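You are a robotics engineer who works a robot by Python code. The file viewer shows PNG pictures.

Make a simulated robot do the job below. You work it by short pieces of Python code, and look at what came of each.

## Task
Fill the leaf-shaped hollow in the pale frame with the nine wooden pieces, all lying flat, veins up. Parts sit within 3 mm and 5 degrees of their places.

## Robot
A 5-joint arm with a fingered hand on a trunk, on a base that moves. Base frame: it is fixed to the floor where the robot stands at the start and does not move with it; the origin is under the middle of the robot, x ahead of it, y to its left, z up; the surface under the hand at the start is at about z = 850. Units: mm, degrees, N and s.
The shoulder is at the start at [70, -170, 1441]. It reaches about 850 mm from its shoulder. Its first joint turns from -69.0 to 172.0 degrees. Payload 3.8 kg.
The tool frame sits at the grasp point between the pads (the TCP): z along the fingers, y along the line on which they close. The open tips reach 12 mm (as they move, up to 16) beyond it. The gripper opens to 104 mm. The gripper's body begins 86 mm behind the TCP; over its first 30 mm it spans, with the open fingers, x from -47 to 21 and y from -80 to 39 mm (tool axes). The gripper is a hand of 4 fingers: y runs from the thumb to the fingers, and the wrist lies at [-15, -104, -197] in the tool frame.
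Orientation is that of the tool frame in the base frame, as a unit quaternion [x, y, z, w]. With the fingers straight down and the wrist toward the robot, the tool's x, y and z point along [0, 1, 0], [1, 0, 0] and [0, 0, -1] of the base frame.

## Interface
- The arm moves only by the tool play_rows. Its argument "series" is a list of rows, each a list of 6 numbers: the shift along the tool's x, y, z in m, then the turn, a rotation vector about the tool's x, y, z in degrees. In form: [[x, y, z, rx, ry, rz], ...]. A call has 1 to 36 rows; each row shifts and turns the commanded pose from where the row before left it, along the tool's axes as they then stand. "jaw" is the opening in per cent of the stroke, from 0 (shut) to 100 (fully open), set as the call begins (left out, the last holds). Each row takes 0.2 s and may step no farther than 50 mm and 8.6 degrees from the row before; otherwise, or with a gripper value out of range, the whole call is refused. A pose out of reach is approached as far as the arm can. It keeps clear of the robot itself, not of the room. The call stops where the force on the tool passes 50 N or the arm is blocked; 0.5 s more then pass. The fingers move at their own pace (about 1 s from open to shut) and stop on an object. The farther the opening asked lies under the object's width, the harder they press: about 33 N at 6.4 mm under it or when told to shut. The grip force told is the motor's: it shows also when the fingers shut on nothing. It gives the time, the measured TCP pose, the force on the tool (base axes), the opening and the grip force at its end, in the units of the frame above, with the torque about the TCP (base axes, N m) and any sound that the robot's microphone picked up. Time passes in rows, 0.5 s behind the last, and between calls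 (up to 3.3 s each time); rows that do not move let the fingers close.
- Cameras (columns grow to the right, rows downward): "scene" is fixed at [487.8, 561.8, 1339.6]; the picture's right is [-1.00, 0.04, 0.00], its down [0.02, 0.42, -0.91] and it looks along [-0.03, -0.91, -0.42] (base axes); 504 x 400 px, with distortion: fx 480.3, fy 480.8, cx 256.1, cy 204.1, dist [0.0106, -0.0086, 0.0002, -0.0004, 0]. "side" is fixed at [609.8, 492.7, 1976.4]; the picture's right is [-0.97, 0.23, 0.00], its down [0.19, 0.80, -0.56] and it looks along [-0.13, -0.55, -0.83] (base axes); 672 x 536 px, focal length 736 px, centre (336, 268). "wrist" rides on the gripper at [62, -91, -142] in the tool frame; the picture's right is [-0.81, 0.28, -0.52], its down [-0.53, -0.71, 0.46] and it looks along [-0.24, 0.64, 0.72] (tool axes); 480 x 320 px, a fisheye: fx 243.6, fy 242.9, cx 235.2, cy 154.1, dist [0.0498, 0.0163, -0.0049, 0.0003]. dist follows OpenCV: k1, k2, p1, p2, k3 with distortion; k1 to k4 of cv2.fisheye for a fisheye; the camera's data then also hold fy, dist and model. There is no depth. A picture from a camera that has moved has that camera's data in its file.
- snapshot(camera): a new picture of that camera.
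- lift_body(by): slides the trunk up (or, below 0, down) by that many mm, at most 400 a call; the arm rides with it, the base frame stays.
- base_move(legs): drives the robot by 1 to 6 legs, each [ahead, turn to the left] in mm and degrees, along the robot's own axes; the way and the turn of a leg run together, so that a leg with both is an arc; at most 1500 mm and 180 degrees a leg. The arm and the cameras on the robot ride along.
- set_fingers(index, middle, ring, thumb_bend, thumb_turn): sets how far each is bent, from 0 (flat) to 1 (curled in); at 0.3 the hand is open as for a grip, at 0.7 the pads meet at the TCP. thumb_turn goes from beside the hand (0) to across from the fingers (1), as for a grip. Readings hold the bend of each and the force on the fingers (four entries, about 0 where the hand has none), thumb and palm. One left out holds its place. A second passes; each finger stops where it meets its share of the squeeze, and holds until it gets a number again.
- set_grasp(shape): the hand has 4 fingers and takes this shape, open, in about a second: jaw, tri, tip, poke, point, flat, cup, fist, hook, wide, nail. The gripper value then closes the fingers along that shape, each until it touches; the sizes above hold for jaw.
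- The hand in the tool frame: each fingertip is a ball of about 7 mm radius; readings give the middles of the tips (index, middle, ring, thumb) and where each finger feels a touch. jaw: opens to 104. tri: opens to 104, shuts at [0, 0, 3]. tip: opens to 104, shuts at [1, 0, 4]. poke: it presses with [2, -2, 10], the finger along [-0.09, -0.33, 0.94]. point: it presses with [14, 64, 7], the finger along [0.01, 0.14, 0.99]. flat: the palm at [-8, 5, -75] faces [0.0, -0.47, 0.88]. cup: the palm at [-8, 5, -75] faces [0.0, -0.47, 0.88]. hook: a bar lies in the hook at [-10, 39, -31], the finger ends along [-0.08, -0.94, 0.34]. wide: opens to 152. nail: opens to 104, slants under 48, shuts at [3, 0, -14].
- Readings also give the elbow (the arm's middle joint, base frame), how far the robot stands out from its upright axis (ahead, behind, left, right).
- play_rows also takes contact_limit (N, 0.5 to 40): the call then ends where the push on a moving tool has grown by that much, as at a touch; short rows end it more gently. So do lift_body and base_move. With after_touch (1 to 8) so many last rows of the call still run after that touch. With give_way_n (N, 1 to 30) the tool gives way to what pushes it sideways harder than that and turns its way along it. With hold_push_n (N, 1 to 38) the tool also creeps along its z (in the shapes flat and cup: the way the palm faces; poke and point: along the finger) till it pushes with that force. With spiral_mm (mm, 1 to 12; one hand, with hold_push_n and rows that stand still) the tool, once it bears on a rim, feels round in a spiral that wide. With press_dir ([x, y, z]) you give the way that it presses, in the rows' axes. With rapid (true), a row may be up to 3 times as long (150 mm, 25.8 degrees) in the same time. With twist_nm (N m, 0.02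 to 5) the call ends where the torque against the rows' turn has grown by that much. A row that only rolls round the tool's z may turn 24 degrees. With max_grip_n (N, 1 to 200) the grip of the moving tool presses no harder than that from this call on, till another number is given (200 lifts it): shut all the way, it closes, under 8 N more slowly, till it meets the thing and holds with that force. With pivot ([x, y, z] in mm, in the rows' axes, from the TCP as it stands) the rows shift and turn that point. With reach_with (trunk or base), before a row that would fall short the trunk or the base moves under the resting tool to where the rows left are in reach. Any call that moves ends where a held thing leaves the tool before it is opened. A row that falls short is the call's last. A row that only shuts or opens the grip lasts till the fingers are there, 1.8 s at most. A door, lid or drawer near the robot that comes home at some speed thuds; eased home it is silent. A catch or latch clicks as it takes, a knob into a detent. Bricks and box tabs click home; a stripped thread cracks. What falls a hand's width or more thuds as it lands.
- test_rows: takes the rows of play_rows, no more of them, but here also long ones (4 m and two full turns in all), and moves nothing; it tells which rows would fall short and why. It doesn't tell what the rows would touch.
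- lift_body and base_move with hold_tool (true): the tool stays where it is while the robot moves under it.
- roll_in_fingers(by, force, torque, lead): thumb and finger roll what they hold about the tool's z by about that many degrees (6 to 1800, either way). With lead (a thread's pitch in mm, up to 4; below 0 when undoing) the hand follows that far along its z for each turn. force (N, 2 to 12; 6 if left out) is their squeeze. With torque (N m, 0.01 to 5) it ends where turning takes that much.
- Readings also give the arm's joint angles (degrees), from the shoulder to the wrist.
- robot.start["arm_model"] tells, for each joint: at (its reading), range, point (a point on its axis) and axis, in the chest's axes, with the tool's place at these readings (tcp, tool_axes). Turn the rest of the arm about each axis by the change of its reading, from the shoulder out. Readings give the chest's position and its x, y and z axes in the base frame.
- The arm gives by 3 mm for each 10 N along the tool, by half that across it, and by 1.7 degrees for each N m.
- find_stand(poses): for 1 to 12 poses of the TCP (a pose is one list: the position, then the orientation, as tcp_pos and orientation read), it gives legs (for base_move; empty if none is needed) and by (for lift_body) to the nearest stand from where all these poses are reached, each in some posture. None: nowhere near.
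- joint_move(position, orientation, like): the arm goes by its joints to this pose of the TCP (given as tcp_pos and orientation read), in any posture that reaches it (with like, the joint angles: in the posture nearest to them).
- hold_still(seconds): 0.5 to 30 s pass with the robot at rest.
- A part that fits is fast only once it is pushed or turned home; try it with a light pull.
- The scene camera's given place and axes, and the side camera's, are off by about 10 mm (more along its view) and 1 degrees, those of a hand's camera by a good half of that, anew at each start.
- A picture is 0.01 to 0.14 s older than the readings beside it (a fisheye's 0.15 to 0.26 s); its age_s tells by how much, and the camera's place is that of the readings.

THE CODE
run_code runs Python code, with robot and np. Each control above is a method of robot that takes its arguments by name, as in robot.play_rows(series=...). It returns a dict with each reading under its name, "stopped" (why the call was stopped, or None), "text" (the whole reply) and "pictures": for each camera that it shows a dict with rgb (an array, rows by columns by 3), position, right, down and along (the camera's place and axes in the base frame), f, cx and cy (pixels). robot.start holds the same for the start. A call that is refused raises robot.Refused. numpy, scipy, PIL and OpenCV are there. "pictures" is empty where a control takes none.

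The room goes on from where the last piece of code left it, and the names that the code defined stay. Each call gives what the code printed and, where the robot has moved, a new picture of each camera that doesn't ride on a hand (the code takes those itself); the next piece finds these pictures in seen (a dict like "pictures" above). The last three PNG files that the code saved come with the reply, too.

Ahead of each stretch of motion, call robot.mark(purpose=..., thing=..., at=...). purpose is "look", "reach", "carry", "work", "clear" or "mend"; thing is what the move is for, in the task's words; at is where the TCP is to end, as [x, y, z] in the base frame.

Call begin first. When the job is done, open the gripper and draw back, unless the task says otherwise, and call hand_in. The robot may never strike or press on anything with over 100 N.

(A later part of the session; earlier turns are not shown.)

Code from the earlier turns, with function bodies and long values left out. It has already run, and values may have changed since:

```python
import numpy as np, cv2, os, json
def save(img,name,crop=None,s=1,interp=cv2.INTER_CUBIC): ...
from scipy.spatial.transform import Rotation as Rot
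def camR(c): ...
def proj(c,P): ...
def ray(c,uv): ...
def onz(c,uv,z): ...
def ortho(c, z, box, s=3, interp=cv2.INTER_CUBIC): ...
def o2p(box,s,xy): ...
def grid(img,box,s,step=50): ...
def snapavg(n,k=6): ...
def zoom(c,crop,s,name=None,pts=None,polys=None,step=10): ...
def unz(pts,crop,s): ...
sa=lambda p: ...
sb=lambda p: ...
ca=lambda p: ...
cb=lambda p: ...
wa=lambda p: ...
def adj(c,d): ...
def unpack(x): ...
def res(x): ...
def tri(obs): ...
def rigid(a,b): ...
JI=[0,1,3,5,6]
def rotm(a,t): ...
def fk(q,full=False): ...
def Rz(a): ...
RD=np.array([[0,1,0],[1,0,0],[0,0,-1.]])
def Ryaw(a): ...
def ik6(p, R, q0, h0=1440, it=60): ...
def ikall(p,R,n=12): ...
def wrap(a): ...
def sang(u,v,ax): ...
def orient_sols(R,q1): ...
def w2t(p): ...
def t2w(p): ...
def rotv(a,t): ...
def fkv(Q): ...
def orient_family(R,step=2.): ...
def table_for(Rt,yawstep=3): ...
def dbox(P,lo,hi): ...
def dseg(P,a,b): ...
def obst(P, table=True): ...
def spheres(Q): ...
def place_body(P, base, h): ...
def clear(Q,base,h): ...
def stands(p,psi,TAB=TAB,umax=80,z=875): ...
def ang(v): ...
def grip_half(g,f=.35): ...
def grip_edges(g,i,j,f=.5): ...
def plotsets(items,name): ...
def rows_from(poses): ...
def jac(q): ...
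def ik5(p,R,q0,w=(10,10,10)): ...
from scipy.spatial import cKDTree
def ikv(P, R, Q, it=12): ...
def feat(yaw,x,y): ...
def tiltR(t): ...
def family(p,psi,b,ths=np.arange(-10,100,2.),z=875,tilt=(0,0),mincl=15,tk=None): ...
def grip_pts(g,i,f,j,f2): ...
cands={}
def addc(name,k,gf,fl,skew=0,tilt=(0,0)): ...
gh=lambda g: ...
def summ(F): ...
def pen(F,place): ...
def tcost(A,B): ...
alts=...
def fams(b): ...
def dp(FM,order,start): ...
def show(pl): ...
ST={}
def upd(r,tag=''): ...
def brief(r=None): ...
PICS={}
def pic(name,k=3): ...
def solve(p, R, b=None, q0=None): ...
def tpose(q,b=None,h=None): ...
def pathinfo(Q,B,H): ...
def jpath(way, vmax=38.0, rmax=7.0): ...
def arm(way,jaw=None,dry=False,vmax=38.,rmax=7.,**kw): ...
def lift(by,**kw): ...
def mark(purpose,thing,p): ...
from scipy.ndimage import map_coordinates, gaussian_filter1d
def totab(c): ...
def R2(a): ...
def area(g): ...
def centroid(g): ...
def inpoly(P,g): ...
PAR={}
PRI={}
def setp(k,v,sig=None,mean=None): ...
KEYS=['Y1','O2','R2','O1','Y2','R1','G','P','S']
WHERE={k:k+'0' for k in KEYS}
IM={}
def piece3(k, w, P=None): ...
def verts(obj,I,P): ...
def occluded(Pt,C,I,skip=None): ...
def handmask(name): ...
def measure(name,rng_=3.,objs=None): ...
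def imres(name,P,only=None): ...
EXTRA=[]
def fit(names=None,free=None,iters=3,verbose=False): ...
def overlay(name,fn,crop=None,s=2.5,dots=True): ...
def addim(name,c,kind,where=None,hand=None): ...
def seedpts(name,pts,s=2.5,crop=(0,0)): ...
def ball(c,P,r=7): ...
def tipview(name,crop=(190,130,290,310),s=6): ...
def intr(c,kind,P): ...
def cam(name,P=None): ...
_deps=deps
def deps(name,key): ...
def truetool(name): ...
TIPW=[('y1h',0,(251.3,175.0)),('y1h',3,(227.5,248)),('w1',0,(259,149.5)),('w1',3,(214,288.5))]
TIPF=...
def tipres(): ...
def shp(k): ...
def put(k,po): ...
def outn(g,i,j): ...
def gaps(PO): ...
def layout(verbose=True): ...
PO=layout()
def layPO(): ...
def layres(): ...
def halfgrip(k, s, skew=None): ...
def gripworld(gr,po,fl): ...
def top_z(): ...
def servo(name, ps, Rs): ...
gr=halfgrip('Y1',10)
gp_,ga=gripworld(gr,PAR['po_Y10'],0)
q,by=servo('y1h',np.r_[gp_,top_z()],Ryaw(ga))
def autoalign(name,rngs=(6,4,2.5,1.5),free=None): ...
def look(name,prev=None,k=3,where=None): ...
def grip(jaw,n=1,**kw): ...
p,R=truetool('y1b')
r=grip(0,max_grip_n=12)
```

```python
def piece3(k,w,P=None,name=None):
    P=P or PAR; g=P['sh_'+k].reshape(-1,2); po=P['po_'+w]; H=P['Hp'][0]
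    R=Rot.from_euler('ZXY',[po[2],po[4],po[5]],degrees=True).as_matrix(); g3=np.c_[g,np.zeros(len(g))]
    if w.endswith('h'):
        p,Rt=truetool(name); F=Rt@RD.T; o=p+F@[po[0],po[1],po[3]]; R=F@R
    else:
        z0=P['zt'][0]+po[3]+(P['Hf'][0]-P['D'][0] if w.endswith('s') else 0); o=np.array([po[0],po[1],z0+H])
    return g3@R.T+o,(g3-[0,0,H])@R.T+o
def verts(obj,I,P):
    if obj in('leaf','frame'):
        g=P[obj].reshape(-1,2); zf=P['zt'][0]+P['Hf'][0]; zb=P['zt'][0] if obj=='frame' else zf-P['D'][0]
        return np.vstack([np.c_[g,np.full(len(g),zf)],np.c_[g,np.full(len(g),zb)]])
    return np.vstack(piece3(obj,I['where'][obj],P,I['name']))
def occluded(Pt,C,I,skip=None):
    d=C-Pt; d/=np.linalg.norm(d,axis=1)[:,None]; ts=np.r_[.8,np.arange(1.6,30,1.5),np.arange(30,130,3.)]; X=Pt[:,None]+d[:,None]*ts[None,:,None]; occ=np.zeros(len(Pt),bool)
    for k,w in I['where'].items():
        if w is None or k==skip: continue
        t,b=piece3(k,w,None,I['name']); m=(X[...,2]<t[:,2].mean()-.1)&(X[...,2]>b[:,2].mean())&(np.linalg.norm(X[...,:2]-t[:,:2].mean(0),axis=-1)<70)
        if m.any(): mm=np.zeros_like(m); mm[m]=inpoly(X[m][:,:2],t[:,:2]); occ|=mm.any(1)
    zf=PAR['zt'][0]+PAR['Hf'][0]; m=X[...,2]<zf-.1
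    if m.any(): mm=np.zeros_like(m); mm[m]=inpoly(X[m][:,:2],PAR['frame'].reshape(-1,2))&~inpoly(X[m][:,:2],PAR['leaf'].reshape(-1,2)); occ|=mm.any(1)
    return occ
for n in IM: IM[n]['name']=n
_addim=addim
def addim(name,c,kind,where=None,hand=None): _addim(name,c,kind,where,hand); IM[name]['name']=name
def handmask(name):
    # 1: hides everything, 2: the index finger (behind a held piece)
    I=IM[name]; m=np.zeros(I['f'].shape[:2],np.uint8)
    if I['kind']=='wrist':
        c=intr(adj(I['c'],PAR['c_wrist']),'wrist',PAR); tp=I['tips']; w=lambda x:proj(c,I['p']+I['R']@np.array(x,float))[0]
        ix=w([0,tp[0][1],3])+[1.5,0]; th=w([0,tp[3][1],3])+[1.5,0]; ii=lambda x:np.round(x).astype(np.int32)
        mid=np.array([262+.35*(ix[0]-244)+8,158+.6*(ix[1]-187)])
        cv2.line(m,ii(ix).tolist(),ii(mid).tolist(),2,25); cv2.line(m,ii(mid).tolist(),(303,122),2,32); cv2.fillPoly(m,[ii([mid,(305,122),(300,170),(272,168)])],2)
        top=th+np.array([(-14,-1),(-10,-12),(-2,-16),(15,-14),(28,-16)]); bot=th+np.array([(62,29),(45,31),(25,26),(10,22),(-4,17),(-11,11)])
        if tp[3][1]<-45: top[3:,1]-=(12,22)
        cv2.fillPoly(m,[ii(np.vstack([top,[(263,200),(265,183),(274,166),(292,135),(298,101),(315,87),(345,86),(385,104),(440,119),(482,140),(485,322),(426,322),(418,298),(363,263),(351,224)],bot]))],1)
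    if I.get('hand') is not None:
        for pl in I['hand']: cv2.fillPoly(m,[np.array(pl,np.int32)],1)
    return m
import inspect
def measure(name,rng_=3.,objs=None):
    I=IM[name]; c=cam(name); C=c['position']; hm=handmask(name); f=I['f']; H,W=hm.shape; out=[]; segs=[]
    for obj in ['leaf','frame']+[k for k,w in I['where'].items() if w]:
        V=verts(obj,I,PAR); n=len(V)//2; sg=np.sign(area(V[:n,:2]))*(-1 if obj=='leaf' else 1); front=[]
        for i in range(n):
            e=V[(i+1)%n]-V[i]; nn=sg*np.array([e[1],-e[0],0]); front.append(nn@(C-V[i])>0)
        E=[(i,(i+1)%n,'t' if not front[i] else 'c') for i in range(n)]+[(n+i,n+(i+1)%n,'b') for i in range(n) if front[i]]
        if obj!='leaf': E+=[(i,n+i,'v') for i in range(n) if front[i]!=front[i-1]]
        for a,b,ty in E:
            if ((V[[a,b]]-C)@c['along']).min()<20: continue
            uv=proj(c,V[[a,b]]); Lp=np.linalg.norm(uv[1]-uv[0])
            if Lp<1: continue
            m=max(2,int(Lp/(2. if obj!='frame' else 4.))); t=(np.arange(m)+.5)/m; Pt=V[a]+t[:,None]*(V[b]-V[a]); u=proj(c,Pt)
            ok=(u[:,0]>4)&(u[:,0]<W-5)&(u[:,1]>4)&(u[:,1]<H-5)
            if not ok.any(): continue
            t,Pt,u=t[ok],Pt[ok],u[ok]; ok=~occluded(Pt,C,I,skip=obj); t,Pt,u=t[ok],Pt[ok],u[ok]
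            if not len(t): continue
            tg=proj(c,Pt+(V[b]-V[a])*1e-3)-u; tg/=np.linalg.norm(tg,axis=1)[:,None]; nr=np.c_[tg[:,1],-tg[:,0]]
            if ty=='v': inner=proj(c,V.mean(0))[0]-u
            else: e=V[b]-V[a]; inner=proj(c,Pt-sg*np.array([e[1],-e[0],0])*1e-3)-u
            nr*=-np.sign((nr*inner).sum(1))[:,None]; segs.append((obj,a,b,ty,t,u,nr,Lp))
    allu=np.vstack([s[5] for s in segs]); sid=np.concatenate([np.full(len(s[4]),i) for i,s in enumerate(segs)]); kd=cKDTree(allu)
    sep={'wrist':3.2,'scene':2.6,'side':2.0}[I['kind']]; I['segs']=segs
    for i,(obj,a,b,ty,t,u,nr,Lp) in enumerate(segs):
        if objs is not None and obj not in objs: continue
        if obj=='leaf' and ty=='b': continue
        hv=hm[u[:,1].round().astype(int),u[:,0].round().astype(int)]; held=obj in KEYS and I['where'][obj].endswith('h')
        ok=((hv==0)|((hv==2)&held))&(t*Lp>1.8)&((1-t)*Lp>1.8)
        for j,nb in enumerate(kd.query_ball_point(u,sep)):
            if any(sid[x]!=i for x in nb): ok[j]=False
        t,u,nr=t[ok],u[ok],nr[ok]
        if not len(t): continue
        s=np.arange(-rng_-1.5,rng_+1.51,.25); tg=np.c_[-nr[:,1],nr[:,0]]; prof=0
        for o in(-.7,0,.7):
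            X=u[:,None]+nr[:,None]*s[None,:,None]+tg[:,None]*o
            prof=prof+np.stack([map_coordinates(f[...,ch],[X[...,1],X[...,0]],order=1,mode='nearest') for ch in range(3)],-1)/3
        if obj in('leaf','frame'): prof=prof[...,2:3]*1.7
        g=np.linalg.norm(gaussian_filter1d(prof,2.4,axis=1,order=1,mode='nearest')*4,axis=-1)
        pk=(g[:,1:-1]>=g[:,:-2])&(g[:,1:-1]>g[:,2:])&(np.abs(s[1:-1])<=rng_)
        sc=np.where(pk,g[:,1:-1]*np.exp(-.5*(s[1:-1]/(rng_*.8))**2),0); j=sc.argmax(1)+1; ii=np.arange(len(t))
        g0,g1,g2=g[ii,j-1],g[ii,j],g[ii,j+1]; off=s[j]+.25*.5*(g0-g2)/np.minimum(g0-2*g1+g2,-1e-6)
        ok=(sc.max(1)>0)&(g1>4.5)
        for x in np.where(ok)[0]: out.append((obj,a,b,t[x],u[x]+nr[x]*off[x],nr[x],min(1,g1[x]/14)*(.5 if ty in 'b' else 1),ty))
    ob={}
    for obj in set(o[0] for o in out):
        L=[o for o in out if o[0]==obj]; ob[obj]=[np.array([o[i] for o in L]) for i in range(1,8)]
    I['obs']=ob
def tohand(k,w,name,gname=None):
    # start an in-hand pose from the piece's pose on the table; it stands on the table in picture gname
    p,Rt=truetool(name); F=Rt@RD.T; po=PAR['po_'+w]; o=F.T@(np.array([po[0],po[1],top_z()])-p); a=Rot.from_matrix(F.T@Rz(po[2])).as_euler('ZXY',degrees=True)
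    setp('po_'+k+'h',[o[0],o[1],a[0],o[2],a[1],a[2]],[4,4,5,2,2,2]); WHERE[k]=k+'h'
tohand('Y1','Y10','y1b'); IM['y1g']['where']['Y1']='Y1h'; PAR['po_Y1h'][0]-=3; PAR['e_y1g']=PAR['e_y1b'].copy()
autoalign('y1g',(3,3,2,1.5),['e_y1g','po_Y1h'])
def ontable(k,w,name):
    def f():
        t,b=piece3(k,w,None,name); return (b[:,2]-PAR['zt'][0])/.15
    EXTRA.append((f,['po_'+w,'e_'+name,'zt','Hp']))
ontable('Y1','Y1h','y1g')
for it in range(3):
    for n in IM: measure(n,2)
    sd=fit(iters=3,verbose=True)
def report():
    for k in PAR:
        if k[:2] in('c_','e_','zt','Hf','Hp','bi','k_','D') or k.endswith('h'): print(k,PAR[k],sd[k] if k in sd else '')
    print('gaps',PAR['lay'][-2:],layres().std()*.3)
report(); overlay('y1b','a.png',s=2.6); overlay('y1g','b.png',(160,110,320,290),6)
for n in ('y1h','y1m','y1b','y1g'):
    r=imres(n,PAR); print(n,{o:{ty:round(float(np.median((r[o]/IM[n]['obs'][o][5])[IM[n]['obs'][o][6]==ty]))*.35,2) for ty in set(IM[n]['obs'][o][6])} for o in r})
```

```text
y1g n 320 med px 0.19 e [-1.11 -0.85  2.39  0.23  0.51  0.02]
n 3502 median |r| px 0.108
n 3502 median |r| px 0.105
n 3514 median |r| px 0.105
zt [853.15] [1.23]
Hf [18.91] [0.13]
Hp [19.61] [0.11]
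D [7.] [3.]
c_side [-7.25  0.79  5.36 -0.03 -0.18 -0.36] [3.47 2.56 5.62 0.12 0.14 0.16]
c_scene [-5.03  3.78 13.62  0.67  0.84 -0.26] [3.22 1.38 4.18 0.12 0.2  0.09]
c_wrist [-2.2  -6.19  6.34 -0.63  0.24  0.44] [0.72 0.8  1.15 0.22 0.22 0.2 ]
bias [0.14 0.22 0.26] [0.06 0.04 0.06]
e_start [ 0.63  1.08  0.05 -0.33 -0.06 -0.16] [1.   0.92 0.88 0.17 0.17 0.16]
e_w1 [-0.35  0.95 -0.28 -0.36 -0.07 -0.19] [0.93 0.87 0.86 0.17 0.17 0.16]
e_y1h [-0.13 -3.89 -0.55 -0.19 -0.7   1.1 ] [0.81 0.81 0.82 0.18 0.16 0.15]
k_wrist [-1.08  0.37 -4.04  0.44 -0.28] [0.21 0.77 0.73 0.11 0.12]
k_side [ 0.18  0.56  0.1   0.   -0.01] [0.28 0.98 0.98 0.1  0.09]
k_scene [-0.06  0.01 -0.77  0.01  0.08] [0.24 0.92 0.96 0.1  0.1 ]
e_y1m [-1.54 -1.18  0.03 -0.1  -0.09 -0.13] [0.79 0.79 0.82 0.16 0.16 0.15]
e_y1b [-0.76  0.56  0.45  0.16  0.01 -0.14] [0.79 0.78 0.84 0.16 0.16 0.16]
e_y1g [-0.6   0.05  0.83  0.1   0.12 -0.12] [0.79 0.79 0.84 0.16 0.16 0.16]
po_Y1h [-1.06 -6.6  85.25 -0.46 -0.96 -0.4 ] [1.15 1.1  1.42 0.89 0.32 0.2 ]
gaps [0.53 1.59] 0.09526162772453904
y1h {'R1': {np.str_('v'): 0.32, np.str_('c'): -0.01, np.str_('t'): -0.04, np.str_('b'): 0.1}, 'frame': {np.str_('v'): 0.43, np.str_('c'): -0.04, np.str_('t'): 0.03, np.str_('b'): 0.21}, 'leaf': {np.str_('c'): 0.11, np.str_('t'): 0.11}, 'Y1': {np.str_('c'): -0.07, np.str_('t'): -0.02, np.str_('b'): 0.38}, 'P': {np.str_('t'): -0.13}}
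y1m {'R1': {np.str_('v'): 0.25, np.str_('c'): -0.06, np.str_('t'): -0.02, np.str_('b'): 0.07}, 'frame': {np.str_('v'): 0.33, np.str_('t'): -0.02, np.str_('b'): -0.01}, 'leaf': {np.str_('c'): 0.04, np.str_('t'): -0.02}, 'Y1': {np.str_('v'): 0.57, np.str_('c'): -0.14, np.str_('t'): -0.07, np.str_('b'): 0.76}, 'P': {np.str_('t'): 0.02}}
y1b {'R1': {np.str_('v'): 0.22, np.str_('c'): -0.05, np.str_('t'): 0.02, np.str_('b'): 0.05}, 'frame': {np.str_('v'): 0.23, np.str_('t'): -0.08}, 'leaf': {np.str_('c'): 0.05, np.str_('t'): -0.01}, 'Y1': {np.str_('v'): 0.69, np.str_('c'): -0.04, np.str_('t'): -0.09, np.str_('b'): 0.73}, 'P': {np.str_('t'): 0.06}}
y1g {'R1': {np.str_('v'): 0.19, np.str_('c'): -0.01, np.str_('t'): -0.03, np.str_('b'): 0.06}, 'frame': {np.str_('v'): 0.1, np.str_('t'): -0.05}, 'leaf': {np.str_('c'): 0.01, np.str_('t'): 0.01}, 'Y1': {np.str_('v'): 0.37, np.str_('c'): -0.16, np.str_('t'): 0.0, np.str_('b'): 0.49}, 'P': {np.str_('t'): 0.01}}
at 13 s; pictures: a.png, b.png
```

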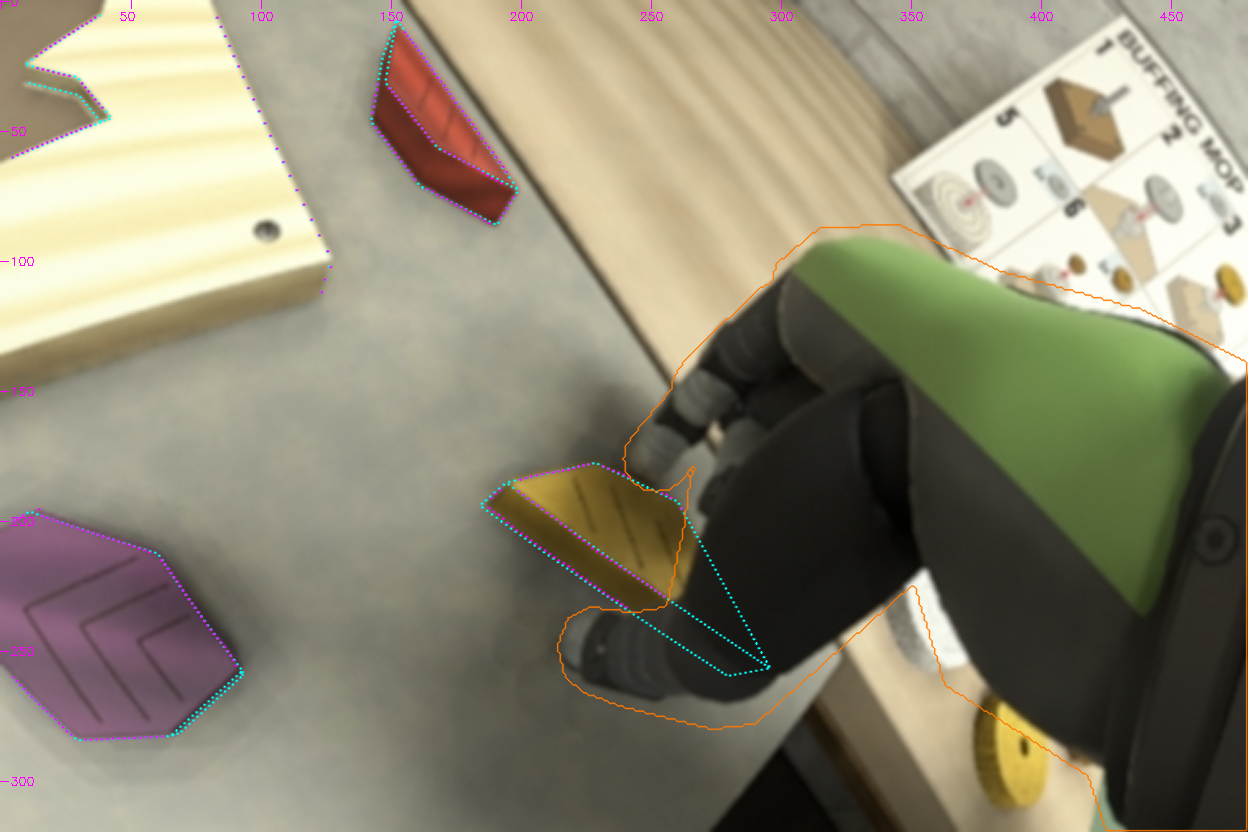

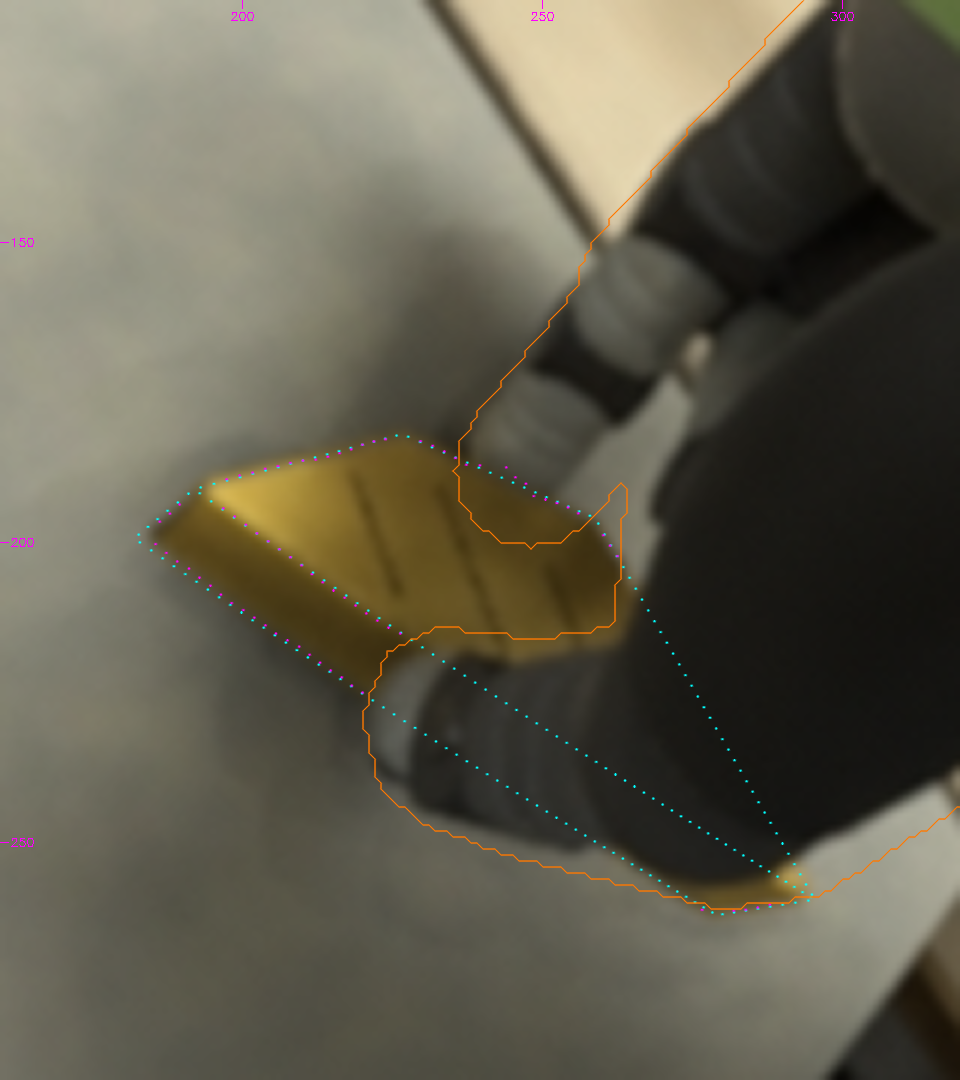

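```python
def inset(g,d):
    n=len(g); sg=np.sign(area(g)); e=np.roll(g,-1,0)-g; e/=np.linalg.norm(e,axis=1)[:,None]; nn=sg*np.c_[-e[:,1],e[:,0]]; pn=np.roll(nn,1,0)
    return g+d*(nn+pn)/(1+(nn*pn).sum(1))[:,None]
setp('tb',[0.],2)
def piece3(k,w,P=None,name=None):
    P=P or PAR; g=P['sh_'+k].reshape(-1,2); po=P['po_'+w]; H=P['Hp'][0]
    R=Rot.from_euler('ZXY',[po[2],po[4],po[5]],degrees=True).as_matrix(); g3=np.c_[g,np.zeros(len(g))]; b3=np.c_[inset(g,P['tb'][0]),np.full(len(g),-H)]
    if w.endswith('h'):
        p,Rt=truetool(name); F=Rt@RD.T; o=p+F@[po[0],po[1],po[3]]; R=F@R
    else:
        z0=P['zt'][0]+po[3]+(P['Hf'][0]-P['D'][0] if w.endswith('s') else 0); o=np.array([po[0],po[1],z0+H])
    return g3@R.T+o,b3@R.T+o
def deps(name,key):
    if key=='k_'+IM[name]['kind']: return list(IM[name]['obs'])
    return _deps(name,'Hp' if key=='tb' else key)
for it in range(3):
    for n in IM: measure(n,2)
    sd=fit(iters=3,verbose=True)
report(); print(PAR['tb'],sd['tb'])
for n in ('w1','y1h','y1m','y1b','y1g','side0','scene0'):
    r=imres(n,PAR); print(n,{o:{str(ty):round(float(np.median((r[o]/IM[n]['obs'][o][5])[IM[n]['obs'][o][6]==ty]))*.35,2) for ty in set(IM[n]['obs'][o][6])} for o in r if o in('Y1','P','R1','frame')})
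def jerr(name):
    c=PICS[name]; p,R=truetool(name); pc,Rc=tpose(c['q'],c['b'],c['h']); Rb=Rz(c['b'][2])
    e=np.r_[Rb.T@(p-pc),Rb.T@Rot.from_matrix(R@Rc.T).as_rotvec(degrees=True)]; J=jac(c['q']); w=np.r_[1,1,1,5,5,5.]
    d=np.linalg.lstsq(J*w[:,None],e*w,rcond=None)[0]; print(name,'pose err',e,'dq',d,'rest',e-J@d,'| enc-cmd',np.array(c['r']['joint angles'])[JI]-c['q'])
for n in ('w1','y1h','y1m','y1b','y1g'): jerr(n)
```

```text
n 3516 median |r| px 0.095
n 3475 median |r| px 0.095
n 3476 median |r| px 0.096
zt [852.54] [1.24]
Hf [19.35] [0.13]
Hp [20.47] [0.13]
D [7.] [3.]
c_side [-7.92  1.59  5.72 -0.07 -0.21 -0.31] [3.47 2.57 5.61 0.12 0.14 0.16]
c_scene [-5.61  3.7  15.14  0.67  0.79 -0.21] [3.21 1.37 4.18 0.12 0.2  0.09]
c_wrist [-2.18 -5.76  6.35 -0.57  0.37  0.45] [0.72 0.79 1.15 0.22 0.22 0.2 ]
bias [0.1  0.2  0.22] [0.06 0.05 0.06]
e_start [ 0.73  1.08  0.08 -0.3  -0.01 -0.15] [1.   0.92 0.88 0.17 0.17 0.16]
e_w1 [-0.42  1.03 -0.26 -0.35 -0.03 -0.19] [0.93 0.87 0.85 0.17 0.17 0.16]
e_y1h [-0.13 -3.78 -0.5  -0.16 -0.66  1.08] [0.81 0.81 0.82 0.18 0.16 0.15]
k_wrist [-0.87 -0.04 -3.37  0.39 -0.23] [0.21 0.77 0.74 0.11 0.12]
k_side [0.24 0.58 0.17 0.   0.  ] [0.28 0.98 0.98 0.1  0.09]
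k_scene [-0.17  0.09 -0.88  0.01  0.07] [0.24 0.91 0.96 0.1  0.1 ]
e_y1m [-1.53 -1.21  0.09 -0.1  -0.09 -0.12] [0.79 0.79 0.82 0.16 0.16 0.15]
e_y1b [-0.69  0.51  0.52  0.14  0.01 -0.13] [0.79 0.78 0.84 0.16 0.16 0.16]
e_y1g [-0.55 -0.    0.78  0.1   0.09 -0.11] [0.79 0.79 0.84 0.16 0.16 0.16]
po_Y1h [-1.54 -6.53 84.84 -0.13 -0.93 -0.36] [1.15 1.1  1.41 0.89 0.32 0.2 ]
gaps [0.4  1.46] 0.10290996450560395
[0.88] [0.06]
w1 {'frame': {'v': -0.13, 'c': 0.06, 't': 0.09, 'b': 0.06}, 'R1': {'v': -0.1, 'c': -0.04, 't': -0.03, 'b': -0.01}, 'Y1': {'t': 0.04}, 'P': {'v': -1.22, 'c': -0.37, 't': 0.12, 'b': 0.01}}
y1h {'R1': {'v': 0.46, 'c': 0.05, 't': -0.07, 'b': -0.04}, 'frame': {'v': 0.43, 'c': -0.13, 't': 0.06, 'b': 0.31}, 'Y1': {'c': -0.0, 't': -0.01, 'b': -0.12}, 'P': {'t': -0.13}}
y1m {'R1': {'v': 0.23, 'c': -0.03, 't': -0.0, 'b': 0.05}, 'frame': {'v': 0.29, 't': -0.03, 'b': 0.1}, 'Y1': {'v': 0.02, 'c': -0.09, 't': -0.05, 'b': 0.35}, 'P': {'t': 0.01}}
y1b {'R1': {'v': 0.1, 'c': -0.03, 't': 0.04, 'b': 0.08}, 'frame': {'v': 0.16, 't': -0.09}, 'Y1': {'v': -0.02, 'c': 0.01, 't': -0.06, 'b': 0.36}, 'P': {'t': 0.07}}
y1g {'R1': {'v': 0.18, 'c': -0.03, 't': 0.02, 'b': 0.12}, 'frame': {'v': 0.07, 't': -0.08}, 'Y1': {'v': 0.05, 'c': -0.01, 't': -0.02, 'b': 0.14}, 'P': {'t': 0.02}}
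side0 {'frame': {'c': -0.01, 't': 0.02, 'b': 0.07}, 'R1': {'v': 0.27, 'c': 0.05, 't': -0.02, 'b': -0.01}, 'Y1': {'v': 0.19, 'c': -0.01, 't': -0.07, 'b': 0.18}, 'P': {'c': -1.21, 't': 0.53, 'b': -0.22}}
scene0 {'frame': {'v': -0.07, 'c': -0.13, 't': 0.01, 'b': -0.09}, 'R1': {'v': 0.13, 'c': 0.01, 't': -0.13, 'b': 0.12}, 'Y1': {'v': 0.19, 'c': -0.32, 't': -0.08, 'b': 0.21}, 'P': {'v': -0.23, 'c': -1.55, 't': 1.18, 'b': -0.1}}
w1 pose err [ 0.54  1.22 -0.62 -0.34  0.08 -0.15] dq [-0.03  0.05  0.54 -0.92 -0.04] rest [ 0.5   0.02 -0.66  0.    0.03  0.  ] | enc-cmd [ 0.    0.    0.06 -0.05  0.  ]
y1h pose err [ 0.62 -3.33 -0.29 -0.33 -0.35  0.97] dq [-0.57  0.67 -0.21  1.41  0.02] rest [ 0.02  0.09 -0.07 -0.04 -0.   -0.  ] | enc-cmd [ 0.34 -0.11  0.05 -0.5  -0.36]
y1m pose err [-1.27  0.27 -2.1   0.13  0.07 -0.21] dq [-0.07 -0.19 -0.26  0.17  0.1 ] rest [ 0.01  0.07 -0.06 -0.03 -0.01 -0.  ] | enc-cmd [ 0.1  -0.26 -0.4   0.2  -0.14]
y1b pose err [-1.21  1.44 -1.21  0.15  0.08 -0.22] dq [-0.04 -0.24  0.01 -0.12  0.06] rest [ 0.01  0.1  -0.08 -0.04 -0.01 -0.  ] | enc-cmd [-0.   -0.06  0.1  -0.2  -0.04]
y1g pose err [-1.1   0.98 -1.06  0.14  0.17 -0.2 ] dq [ 0.02 -0.23 -0.04 -0.18 -0.04] rest [-0.   -0.01  0.01  0.    0.    0.  ] | enc-cmd [-0.   -0.06  0.   -0.1  -0.04]
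at 13 s; pictures: none, as the robot has not moved
```

```python
for k in KEYS: setp('H_'+k,[20.],3)
del PAR['Hp'],PRI['Hp']
def Hk(k): return PAR['H_'+k][0]
def top_z(k): return PAR['zt'][0]+Hk(k)
def piece3(k,w,P=None,name=None):
    P=P or PAR; g=P['sh_'+k].reshape(-1,2); po=P['po_'+w]; H=P['H_'+k][0]
    R=Rot.from_euler('ZXY',[po[2],po[4],po[5]],degrees=True).as_matrix(); g3=np.c_[g,np.zeros(len(g))]; b3=np.c_[inset(g,P['tb'][0]),np.full(len(g),-H)]
    if w.endswith('h'):
        p,Rt=truetool(name); F=Rt@RD.T; o=p+F@[po[0],po[1],po[3]]; R=F@R
    else:
        z0=P['zt'][0]+po[3]+(P['Hf'][0]-P['D'][0] if w.endswith('s') else 0); o=np.array([po[0],po[1],z0+H])
    return g3@R.T+o,b3@R.T+o
def deps(name,key):
    if key=='k_'+IM[name]['kind']: return list(IM[name]['obs'])
    if key.startswith('H_'): return _deps(name,'sh_'+key[2:])
    return _deps(name,'Hp' if key=='tb' else key)
def tohand(k,w,name):
    p,Rt=truetool(name); F=Rt@RD.T; po=PAR['po_'+w]; o=F.T@(np.array([po[0],po[1],top_z(k)])-p); a=Rot.from_matrix(F.T@Rz(po[2])).as_euler('ZXY',degrees=True)
    setp('po_'+k+'h',[o[0],o[1],a[0],o[2],a[1],a[2]],[4,4,5,2,2,2]); WHERE[k]=k+'h'
def ontable(k,w,name):
    def f():
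        t,b=piece3(k,w,None,name); return (b[:,2]-PAR['zt'][0])/.15
    EXTRA.append((f,['po_'+w,'e_'+name,'zt','H_'+k]))
EXTRA.pop(); ontable('Y1','Y1h','y1g')
PRI['e_y1h']=(np.zeros(6),np.array([5,5,5,1.5,1.5,1.5]))
for n in('start','w1','y1m','y1b','y1g'): PRI['e_'+n]=(np.zeros(6),np.array([1,1,1,.2,.2,.2]))
def tipres():
    r=[]
    for n,i,uv in TIPW:
        p,R=truetool(n); r.append((proj(cam(n),p+R@IM[n]['tips'][i])[0]-uv)/1.5)
    for n,f,i,uv in TIPF:
        r.append((proj(cam(f),IM[n]['p']+IM[n]['R']@IM[n]['tips'][i])[0]-uv)/1.)
    return np.concatenate(r)
EXTRA[0]=(tipres,EXTRA[0][1])
for it in range(4):
    for n in IM: measure(n,2.5 if it<2 else 1.8)
    sd=fit(iters=3,verbose=True)
report(); print('tb',PAR['tb'],sd['tb'],{k:(round(Hk(k),2),sd['H_'+k].round(2)[0]) for k in KEYS},tipres())
for n in ('w1','y1h','y1m','y1b','y1g','side0','scene0'):
    r=imres(n,PAR); print(n,{o:{str(ty):round(float(np.median((r[o]/IM[n]['obs'][o][5])[IM[n]['obs'][o][6]==ty]))*.35,2) for ty in set(IM[n]['obs'][o][6])} for o in r if o in('Y1','P','R1','frame')})
```

```text
n 3471 median |r| px 0.074
n 3485 median |r| px 0.075
n 3465 median |r| px 0.074
n 3476 median |r| px 0.074
zt [851.95] [1.01]
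Hf [19.35] [0.13]
D [7.] [3.]
c_side [-4.93  0.92  4.11 -0.01 -0.06 -0.34] [3.43 2.54 5.39 0.12 0.14 0.15]
c_scene [-4.71  1.08 11.83  0.9   0.82 -0.29] [3.15 1.27 3.98 0.13 0.19 0.09]
c_wrist [-3.29 -3.94  6.82 -0.32  0.18  0.36] [0.6  0.73 1.09 0.19 0.19 0.16]
bias [0.16 0.18 0.33] [0.06 0.04 0.06]
e_start [ 0.39  0.18 -0.16 -0.03  0.07  0.06] [0.62 0.59 0.54 0.1  0.11 0.09]
e_w1 [-0.33 -0.06 -0.95  0.02  0.03  0.05] [0.58 0.55 0.52 0.1  0.11 0.09]
e_y1h [ 0.6  -3.42 -0.48 -0.32 -0.64  1.17] [0.53 0.52 0.49 0.14 0.11 0.09]
k_wrist [-0.57 -0.25 -1.24 -0.18 -0.03] [0.21 0.76 0.74 0.11 0.12]
k_side [0.13 0.23 0.11 0.   0.03] [0.27 0.98 0.98 0.1  0.09]
k_scene [-0.02  0.3  -0.48  0.    0.02] [0.24 0.91 0.96 0.1  0.1 ]
e_y1m [-0.72 -1.19  0.19 -0.18 -0.06 -0.02] [0.48 0.47 0.46 0.1  0.1  0.09]
e_y1b [ 0.19  0.37  0.57  0.05 -0.   -0.02] [0.49 0.47 0.48 0.1  0.1  0.09]
e_y1g [ 0.32 -0.12  0.74  0.02  0.05 -0.01] [0.49 0.47 0.48 0.1  0.1  0.09]
po_Y1h [-1.56 -7.08 84.93 -1.72 -0.69 -0.39] [1.09 1.09 1.4  0.92 0.29 0.15]
gaps [0.7  1.42] 0.06699742784065894
tb [0.74] [0.06] {'Y1': (np.float64(19.43), np.float64(0.2)), 'O2': (np.float64(21.07), np.float64(0.36)), 'R2': (np.float64(23.04), np.float64(0.19)), 'O1': (np.float64(22.38), np.float64(0.29)), 'Y2': (np.float64(19.67), np.float64(0.29)), 'R1': (np.float64(19.96), np.float64(0.13)), 'G': (np.float64(16.93), np.float64(0.39)), 'P': (np.float64(17.12), np.float64(0.2)), 'S': (np.float64(21.46), np.float64(0.25))} [-1.47 -0.24 -0.67  0.16  0.5   0.95  0.08 -0.04 -0.72 -0.05  0.05 -0.79 -0.23  0.63 -0.42 -0.48]
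w1 {'frame': {'v': -0.27, 'c': 0.04, 't': -0.01, 'b': 0.09}, 'R1': {'v': -0.05, 'c': 0.08, 't': 0.01, 'b': -0.06}, 'Y1': {'t': 0.01}, 'P': {'c': -0.03, 't': 0.03, 'b': -0.4}}
y1h {'R1': {'v': 0.44, 'c': 0.05, 't': -0.06, 'b': -0.04}, 'frame': {'v': 0.24, 'c': -0.12, 't': 0.04, 'b': 0.45}, 'Y1': {'v': 0.33, 'c': 0.01, 't': 0.01, 'b': -0.07}, 'P': {'t': -0.11}}
y1m {'R1': {'v': 0.26, 'c': -0.02, 't': -0.01, 'b': -0.02}, 'frame': {'v': 0.16, 't': -0.03, 'b': 0.09}, 'Y1': {'v': 0.08, 'c': -0.03, 't': -0.03, 'b': 0.21}, 'P': {'t': 0.03}}
y1b {'R1': {'v': 0.15, 'c': -0.01, 't': 0.0, 'b': -0.04}, 'frame': {'v': 0.07, 't': -0.05}, 'Y1': {'v': 0.07, 'c': 0.01, 't': -0.05, 'b': 0.09}, 'P': {'t': 0.03}}
y1g {'R1': {'v': 0.19, 'c': -0.02, 't': -0.01, 'b': -0.02}, 'frame': {'v': 0.05, 't': -0.02}, 'Y1': {'v': 0.1, 'c': 0.02, 't': -0.02, 'b': -0.02}, 'P': {'t': 0.01}}
side0 {'frame': {'c': 0.01, 't': 0.01, 'b': 0.08}, 'R1': {'v': 0.31, 'c': 0.04, 't': -0.03, 'b': -0.12}, 'Y1': {'v': 0.72, 'c': -0.02, 't': -0.03, 'b': -0.11}, 'P': {'c': -0.1, 't': -0.26, 'b': -0.1}}
scene0 {'frame': {'v': 0.01, 'c': -0.06, 't': -0.01, 'b': 0.02}, 'R1': {'v': 0.21, 'c': -0.01, 't': -0.07, 'b': -0.11}, 'Y1': {'v': 0.24, 'c': -0.21, 't': -0.14, 'b': -0.11}, 'P': {'v': -0.09, 'c': -0.03, 't': -0.07, 'b': -0.02}}
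at 13 s; pictures: none, as the robot has not moved
```

```python
def edgegrip(k,i,s,j,skew=0,dirpts=None):
    # first ball on edge i, s mm from its first corner; the second on edge j; direction second -> first
    g=shp(k); n=len(g); e=g[(i+1)%n]-g[i]; e/=np.linalg.norm(e); no=outn(g,i,(i+1)%n); nm=outn(g,j,(j+1)%n)
    d=no-nm; d/=np.linalg.norm(d); d=R2(skew)@d; A=g[i]+s*e+5.5*no; t=((g[j]+5.5*nm-A)@nm)/(d@nm); B=A+t*d
    e2=g[(j+1)%n]-g[j]; L2=np.linalg.norm(e2); s2=(B-g[j])@e2/L2; cc=centroid(g)
    return dict(p=(A+B)/2,a=ang(d),w=abs(t)-11,s2=s2,L2=L2,L1=np.linalg.norm(g[(i+1)%n]-g[i]),off=float(np.cross(np.r_[d,0],np.r_[cc-A,0])[2]),skews=(float(wrap(ang(d)-ang(no))),float(wrap(ang(-d)-ang(nm)))))
GR={'O2':(edgegrip('O2',1,12,3),0),'R2':(edgegrip('R2',1,13,3),0),'O1':(edgegrip('O1',1,10,3),0),'Y2':(edgegrip('Y2',1,16,3),0),'R1':(edgegrip('R1',1,11,3),180),
    'G':(edgegrip('G',0,20,3,-12),180),'P':(edgegrip('P',4,7,1),180),'S':(edgegrip('S',1,12,3),0)}
def gw_(k,po):
    g,fl=GR[k]; return R2(po[2])@g['p']+po[:2],float(wrap(g['a']+po[2]+fl))
def mkcands(keys):
    for k in keys:
        p,a=gw_(k,PAR['po_'+WHERE[k]]); p2,a2=gw_(k,layPO()[k]); cands[k]=(k,p,a,p2,a2,(0,0)); alts[k]=[k]
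mkcands(GR)
for k in GR: print(k,{a:np.round(b,1) for a,b in GR[k][0].items()},cands[k][1:5])
def heldtarget(k,po,z):
    # true tool pose that puts the held piece level at pose po with its top at height z
    h=PAR['po_'+k+'h']; Rh=Rot.from_euler('ZXY',[h[2],h[4],h[5]],degrees=True).as_matrix(); F=Rz(po[2])@Rh.T
    return np.array([po[0],po[1],z])-F@[h[0],h[1],h[3]],F@RD
def seat_z(k): return PAR['zt'][0]+PAR['Hf'][0]-PAR['D'][0]+Hk(k)
ps,Rs=heldtarget('Y1',layPO()['Y1'],seat_z('Y1')); print(ps,ang(Rs[:,1]))
b=ST['b'][:2]; print(family(ps,ang(Rs[:,1]),b,z=ps[2])[:,2:].round(1))
FM={k:(family(cands[k][1],cands[k][2],b,ths=np.arange(-10,100,1.),mincl=10),family(cands[k][3],cands[k][4],b,z=885,ths=np.arange(-10,100,1.),mincl=10)) for k in GR}
for k in FM: print(k,summ(FM[k][0]),summ(FM[k][1]))
```

```text
O2 {'p': array([-0.7,  1.7]), 'a': np.float64(88.1), 'w': np.float64(21.9), 's2': np.float64(47.7), 'L2': np.float64(96.0), 'L1': np.float64(34.1), 'off': np.float64(-0.9), 'skews': array([ 2., -2.])} (array([625.46, 139.63]), 47.73608377509339, array([ 696.11, -137.06]), 145.28936925734126)
R2 {'p': array([2.3, 2.5]), 'a': np.float64(87.7), 'w': np.float64(27.6), 's2': np.float64(50.9), 'L2': np.float64(111.8), 'L1': np.float64(34.7), 'off': np.float64(2.3), 'skews': array([ 2.2, -2.2])} (array([627.11,  26.26]), 100.30249447270512, array([ 744.54, -174.71]), 84.7725084268157)
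O1 {'p': array([-0.2, -2.3]), 'a': np.float64(-89.6), 'w': np.float64(24.9), 's2': np.float64(52.2), 'L2': np.float64(112.1), 'L1': np.float64(33.6), 'off': np.float64(0.4), 'skews': array([-0.2,  0.2])} (array([763.1 ,  -9.48]), 73.29080323454218, array([ 739.55, -202.16]), -92.79988690299487)
Y2 {'p': array([8. , 1.9]), 'a': np.float64(88.3), 'w': np.float64(23.1), 's2': np.float64(39.9), 'L2': np.float64(104.0), 'L1': np.float64(32.5), 'off': np.float64(8.0), 'skews': array([ 2., -2.])} (array([ 428.35, -140.32]), 5.281555112114063, array([ 726.96, -235.56]), 32.38435265831794)
R1 {'p': array([-2.2, -2. ]), 'a': np.float64(-87.2), 'w': np.float64(23.3), 's2': np.float64(52.6), 'L2': np.float64(102.2), 'L1': np.float64(36.3), 'off': np.float64(2.4), 'skews': array([-2.6,  2.6])} (array([ 642.05, -368.33]), -85.85726531144644, array([ 698.88, -238.09]), 36.96708326605102)
G {'p': array([0.2, 0. ]), 'a': np.float64(-151.0), 'w': np.float64(59.2), 's2': np.float64(15.6), 'L2': np.float64(22.0), 'L1': np.float64(28.9), 'off': np.float64(-0.1), 'skews': array([-12.9, -11.1])} (array([740.96,  98.07]), 113.90503741652384, array([ 662.06, -224.68]), -83.19506796854398)
P {'p': array([13.3, -0.1]), 'a': np.float64(-81.7), 'w': np.float64(37.4), 's2': np.float64(28.6), 'L2': np.float64(29.4), 'L1': np.float64(18.4), 'off': np.float64(-13.4), 'skews': array([-8.4,  8.4])} (array([ 508.06, -226.1 ]), -32.819139803349, array([ 654.71, -141.33]), -146.122333646755)
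S {'p': array([-4.2,  0. ]), 'a': np.float64(90.0), 'w': np.float64(17.0), 's2': np.float64(39.6), 'L2': np.float64(51.3), 'L1': np.float64(49.7), 'off': np.float64(-4.8), 'skews': array([ 2.1, -2.1])} (array([508.22,  -7.27]), 21.69535312537741, array([ 638.26, -188.16]), -88.5776185539595)
[ 723.5  -139.92  885.39] -27.463610655790518
[[  24.  1256.3   18.4   28.2   98.6  -92.6   48.3   47.9   22.4    0.6    3.6]
 [  26.  1302.6   13.7   29.3   94.3  -85.2   52.2   58.4   29.8    0.5    2.6]
 [  28.  1338.3   10.4   30.3   90.3  -79.2   55.6   58.4   35.8    0.4    2.2]
 [  30.  1367.8    7.8   31.3   86.4  -74.2   58.7   58.4   40.8    0.4    1.8]
 [  32.  1393.     5.7   32.1   82.7  -69.8   61.6   58.4   45.2    0.4    1.6]
 [  34.  1415.2    3.9   32.9   79.2  -65.7   64.3   58.4   49.3    0.4    1.4]
 [  36.  1435.     2.4   33.6   75.6  -62.    66.9   58.4   53.     0.4    1.3]
 [  38.  1452.7    1.    34.3   72.2  -58.6   69.4   58.4   56.4    0.4    1.2]]
O2 
      lo th 77..79 best th 79 h 1452 q [-43.  53.  87. -20.  77.] cl 21 mg 23 sens 0.47 2.0
      hi th 44..76 best th 76 h 1411 q [-47.  62.  96. -25.  84.] cl 21 mg 19 sens 0.43 1.5 
      hi th 27..29 best th 29 h 1103 q [-61. 139.  56.  90.  32.] cl 21 mg 5 sens 0.56 3.8
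R2 
      lo th 84..98 best th 98 h 1465 q [-54.  44.  39.  53.  42.] cl 48 mg 12 sens 0.23 0.7
      hi th 33..83 best th 38 h 1169 q [-45. 125. 102.  28.  75.] cl 48 mg 21 sens 0.24 1.7 
      hi th 27..87 best th 31 h 1117 q [-47. 120.  65.  60.  77.] cl 58 mg 19 sens 0.40 2.7
O1 
      lo th 85..95 best th 90 h 1385 q [-47.  55.  21.  57.  68.] cl 47 mg 19 sens 0.29 1.5
      hi th 34..84 best th 39 h 1116 q [-44. 124.  80.  34.  98.] cl 47 mg 22 sens 0.31 2.0 
      lo th 36..45 best th 44 h 1457 q [ 24.  37.  31. -77. 114.] cl 32 mg 29 sens 0.30 1.4
Y2 
      lo th 13..21 best th 16 h 1384 q [-34.  18. 125. -56.  26.] cl 48 mg 19 sens 0.93 4.3 
      lo th 61..75 best th 68 h 1448 q [-42.  53.  29.  35.  79.] cl 58 mg 24 sens 0.23 1.2
      hi th 11..92 best th 60 h 1427 q [-47.  60.  47.  24.  82.] cl 58 mg 19 sens 0.22 1.1
R1 
      lo th 16..26 best th 26 h 1456 q [  8.  36.  55. -75. 103.] cl 48 mg 40 sens 0.35 1.1 
      lo th 58..75 best th 67 h 1464 q [-42.  50.  30.  37.  73.] cl 58 mg 24 sens 0.22 1.1
      hi th 9..92 best th 16 h 1155 q [-45. 127.  92.  13. 111.] cl 58 mg 20 sens 0.25 1.4
G 
      hi th 49..99 best th 52 h 1100 q [-47. 123.  68.  61.  73.] cl 14 mg 19 sens 0.40 2.8 
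      lo th 30..37 best th 37 h 1464 q [  4.  34.  65. -86. 113.] cl 58 mg 29 sens 0.35 1.2
P 
      lo th 9..36 best th 31 h 1356 q [-42.  52. 123. -76. 102.] cl 48 mg 21 sens 0.36 1.1
      hi th 37..40 best th 37 h 1360 q [-53.  61. 123. -73. 119.] cl 48 mg 13 sens 0.61 1.2 
      lo th 27..31 best th 29 h 1431 q [ 45.  20.  17. -99. 156.] cl 58 mg 15 sens 0.36 1.7
S 
      lo th 36..48 best th 42 h 1394 q [-32.  29. 120. -55.  43.] cl 48 mg 24 sens 0.66 2.8 
      lo th 34..38 best th 38 h 1454 q [  2.  32.  73. -96. 119.] cl 58 mg 19 sens 0.36 1.4
at 13 s; pictures: none, as the robot has not moved
```

```python
def arm(way,jaw=None,dry=False,vmax=38.,rmax=7.,settle=2,zmin=None,**kw):
    Q=jpath([ST['q']]+list(way),vmax,rmax); cl,W,tl=pathinfo(Q,ST['b'],ST['h'])
    rows=rows_from([fk(q) for q in Q])
    print(f'arm: {len(rows)} rows, clearance {cl.min():.0f}, tcp z {W[:,2].min():.0f}..{W[:,2].max():.0f}, tilt max {tl.max():.0f}, end',W[-1].round(1))
    rows+=[[0.]*6]*min(settle,36-len(rows)); assert len(rows)<=36
    t=robot.test_rows(series=rows)['text']
    if not t.startswith('every row'): print(t); raise RuntimeError('rows fall short')
    if dry: return Q,W,cl
    assert cl.min()>3 and (zmin is None or W[:,2].min()>zmin)
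    if jaw is not None: kw['jaw']=jaw
    r=upd(robot.play_rows(series=rows,**kw),'arm'); ST['q']=Q[-1] if r['stopped'] is None else ST['qm'].copy(); brief(); print('   q err',(ST['qm']-Q[-1]).round(2)); return r
def turn(th,ahead=0.,dry=False,q=None,h=None):
    b=ST['b']; d=th-b[2]; s=np.linspace(0,1,20); hd=np.radians(b[2]+d*s); B=np.c_[b[0]+np.cumsum(np.cos(hd))*ahead/20,b[1]+np.cumsum(np.sin(hd))*ahead/20,b[2]+d*s]
    cl,W,_=pathinfo(np.tile(ST['q'] if q is None else q,(20,1)),B,ST['h'] if h is None else h); print(f'turn {d:.1f}: clearance {cl.min():.0f}, tcp',W[0].round(0),W[-1].round(0))
    if dry: return cl.min()
    assert cl.min()>8
    r=upd(robot.base_move(legs=[[float(ahead),float(d)]]),'base'); brief(); return r
def look(name,prev=None,k=3,where=None):
    c=pic(name,k); addim(name,c,'wrist',where); PRI['e_'+name]=(np.zeros(6),np.array([1.2,1.2,1.2,.25,.25,.25]))
    if prev: PAR['e_'+name]=PAR['e_'+prev].copy()
def inhand(k,name,new):
    # a fresh in-hand pose tied to the former one
    old=PAR['po_'+WHERE[k]]; setp('po_'+new,old,[1,1,1.5,.25,.5,.5]); WHERE[k]=new; IM[name]['where'][k]=new
def heldtarget(k,po,z):
    h=PAR['po_'+WHERE[k]]; Rh=Rot.from_euler('ZXY',[h[2],h[4],h[5]],degrees=True).as_matrix(); F=Rz(po[2])@Rh.T
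    return np.array([po[0],po[1],z])-F@[h[0],h[1],h[3]],F@RD
mark('carry','yellow piece',ps)
lift(40); print(ST['r']['fingertips'],ST['r'].get('touch'))
assert ST['r']['finger_gap']>20
turn(32)
ps,Rs=heldtarget('Y1',layPO()['Y1'],seat_z('Y1'))
q,pz=solve(ps,Rs,q0=[5.7,32.1,82.7,-69.8,61.6]); print(q,pz+ST['h']-ps[2])
Q,W,cl=arm([q],dry=True); print(W.round(0))
look('y1c'); autoalign('y1c',(5,3,2,1.5)); overlay('y1c','a.png')
```

```text
t 13.6 stop None | tcp(t) [ 474.4 -342.4  913.5] yaw -58.67 tilt [ 0.5  -0.27] | q [-25.8  41.4 112.5 -82.3  93.1] h 1417.0 b [72.39  3.77 14.39] | F [-0.4, 1.4, 0.6] gap 24.5 grip 11.8
[[-0.8, 19.1, 4.0], [-8.8, -2.9, -58.0], [-24.3, -4.4, -64.0], [-0.8, -16.5, 2.2]] [[-0.3, 15.1, 4.6], None, None, [0.5, -11.9, 1.8]]
turn 17.6: clearance 85, tcp [ 473. -342.  912.] [ 559. -205.  912.]
t 15.1 stop None | tcp(t) [ 557.8 -203.2  913.5] yaw -40.89 tilt [ 0.29 -0.15] | q [-25.8  41.4 112.6 -82.4  93.1] h 1418.9 b [70.91  2.68 32.09] | F [-0.5, 0.7, -0.3] gap 24.5 grip 12.3
[  6.71  31.51  80.4  -68.88  60.81] 18.31851737283546
arm: 7 rows, clearance 74, tcp z 901..914, tilt max 1, end [ 723.5 -139.9  903.7]
[[ 558. -205.  914.]
 [ 569. -203.  912.]
 [ 592. -197.  908.]
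 [ 627. -187.  903.]
 [ 660. -174.  901.]
 [ 693. -159.  901.]
 [ 713. -146.  902.]
 [ 724. -140.  904.]]
y1c n 561 med px 0.18 e [ 2.82 -0.17 -0.83 -0.17  0.12  0.14]
at 15 s; pictures: scene, side, a.png
```

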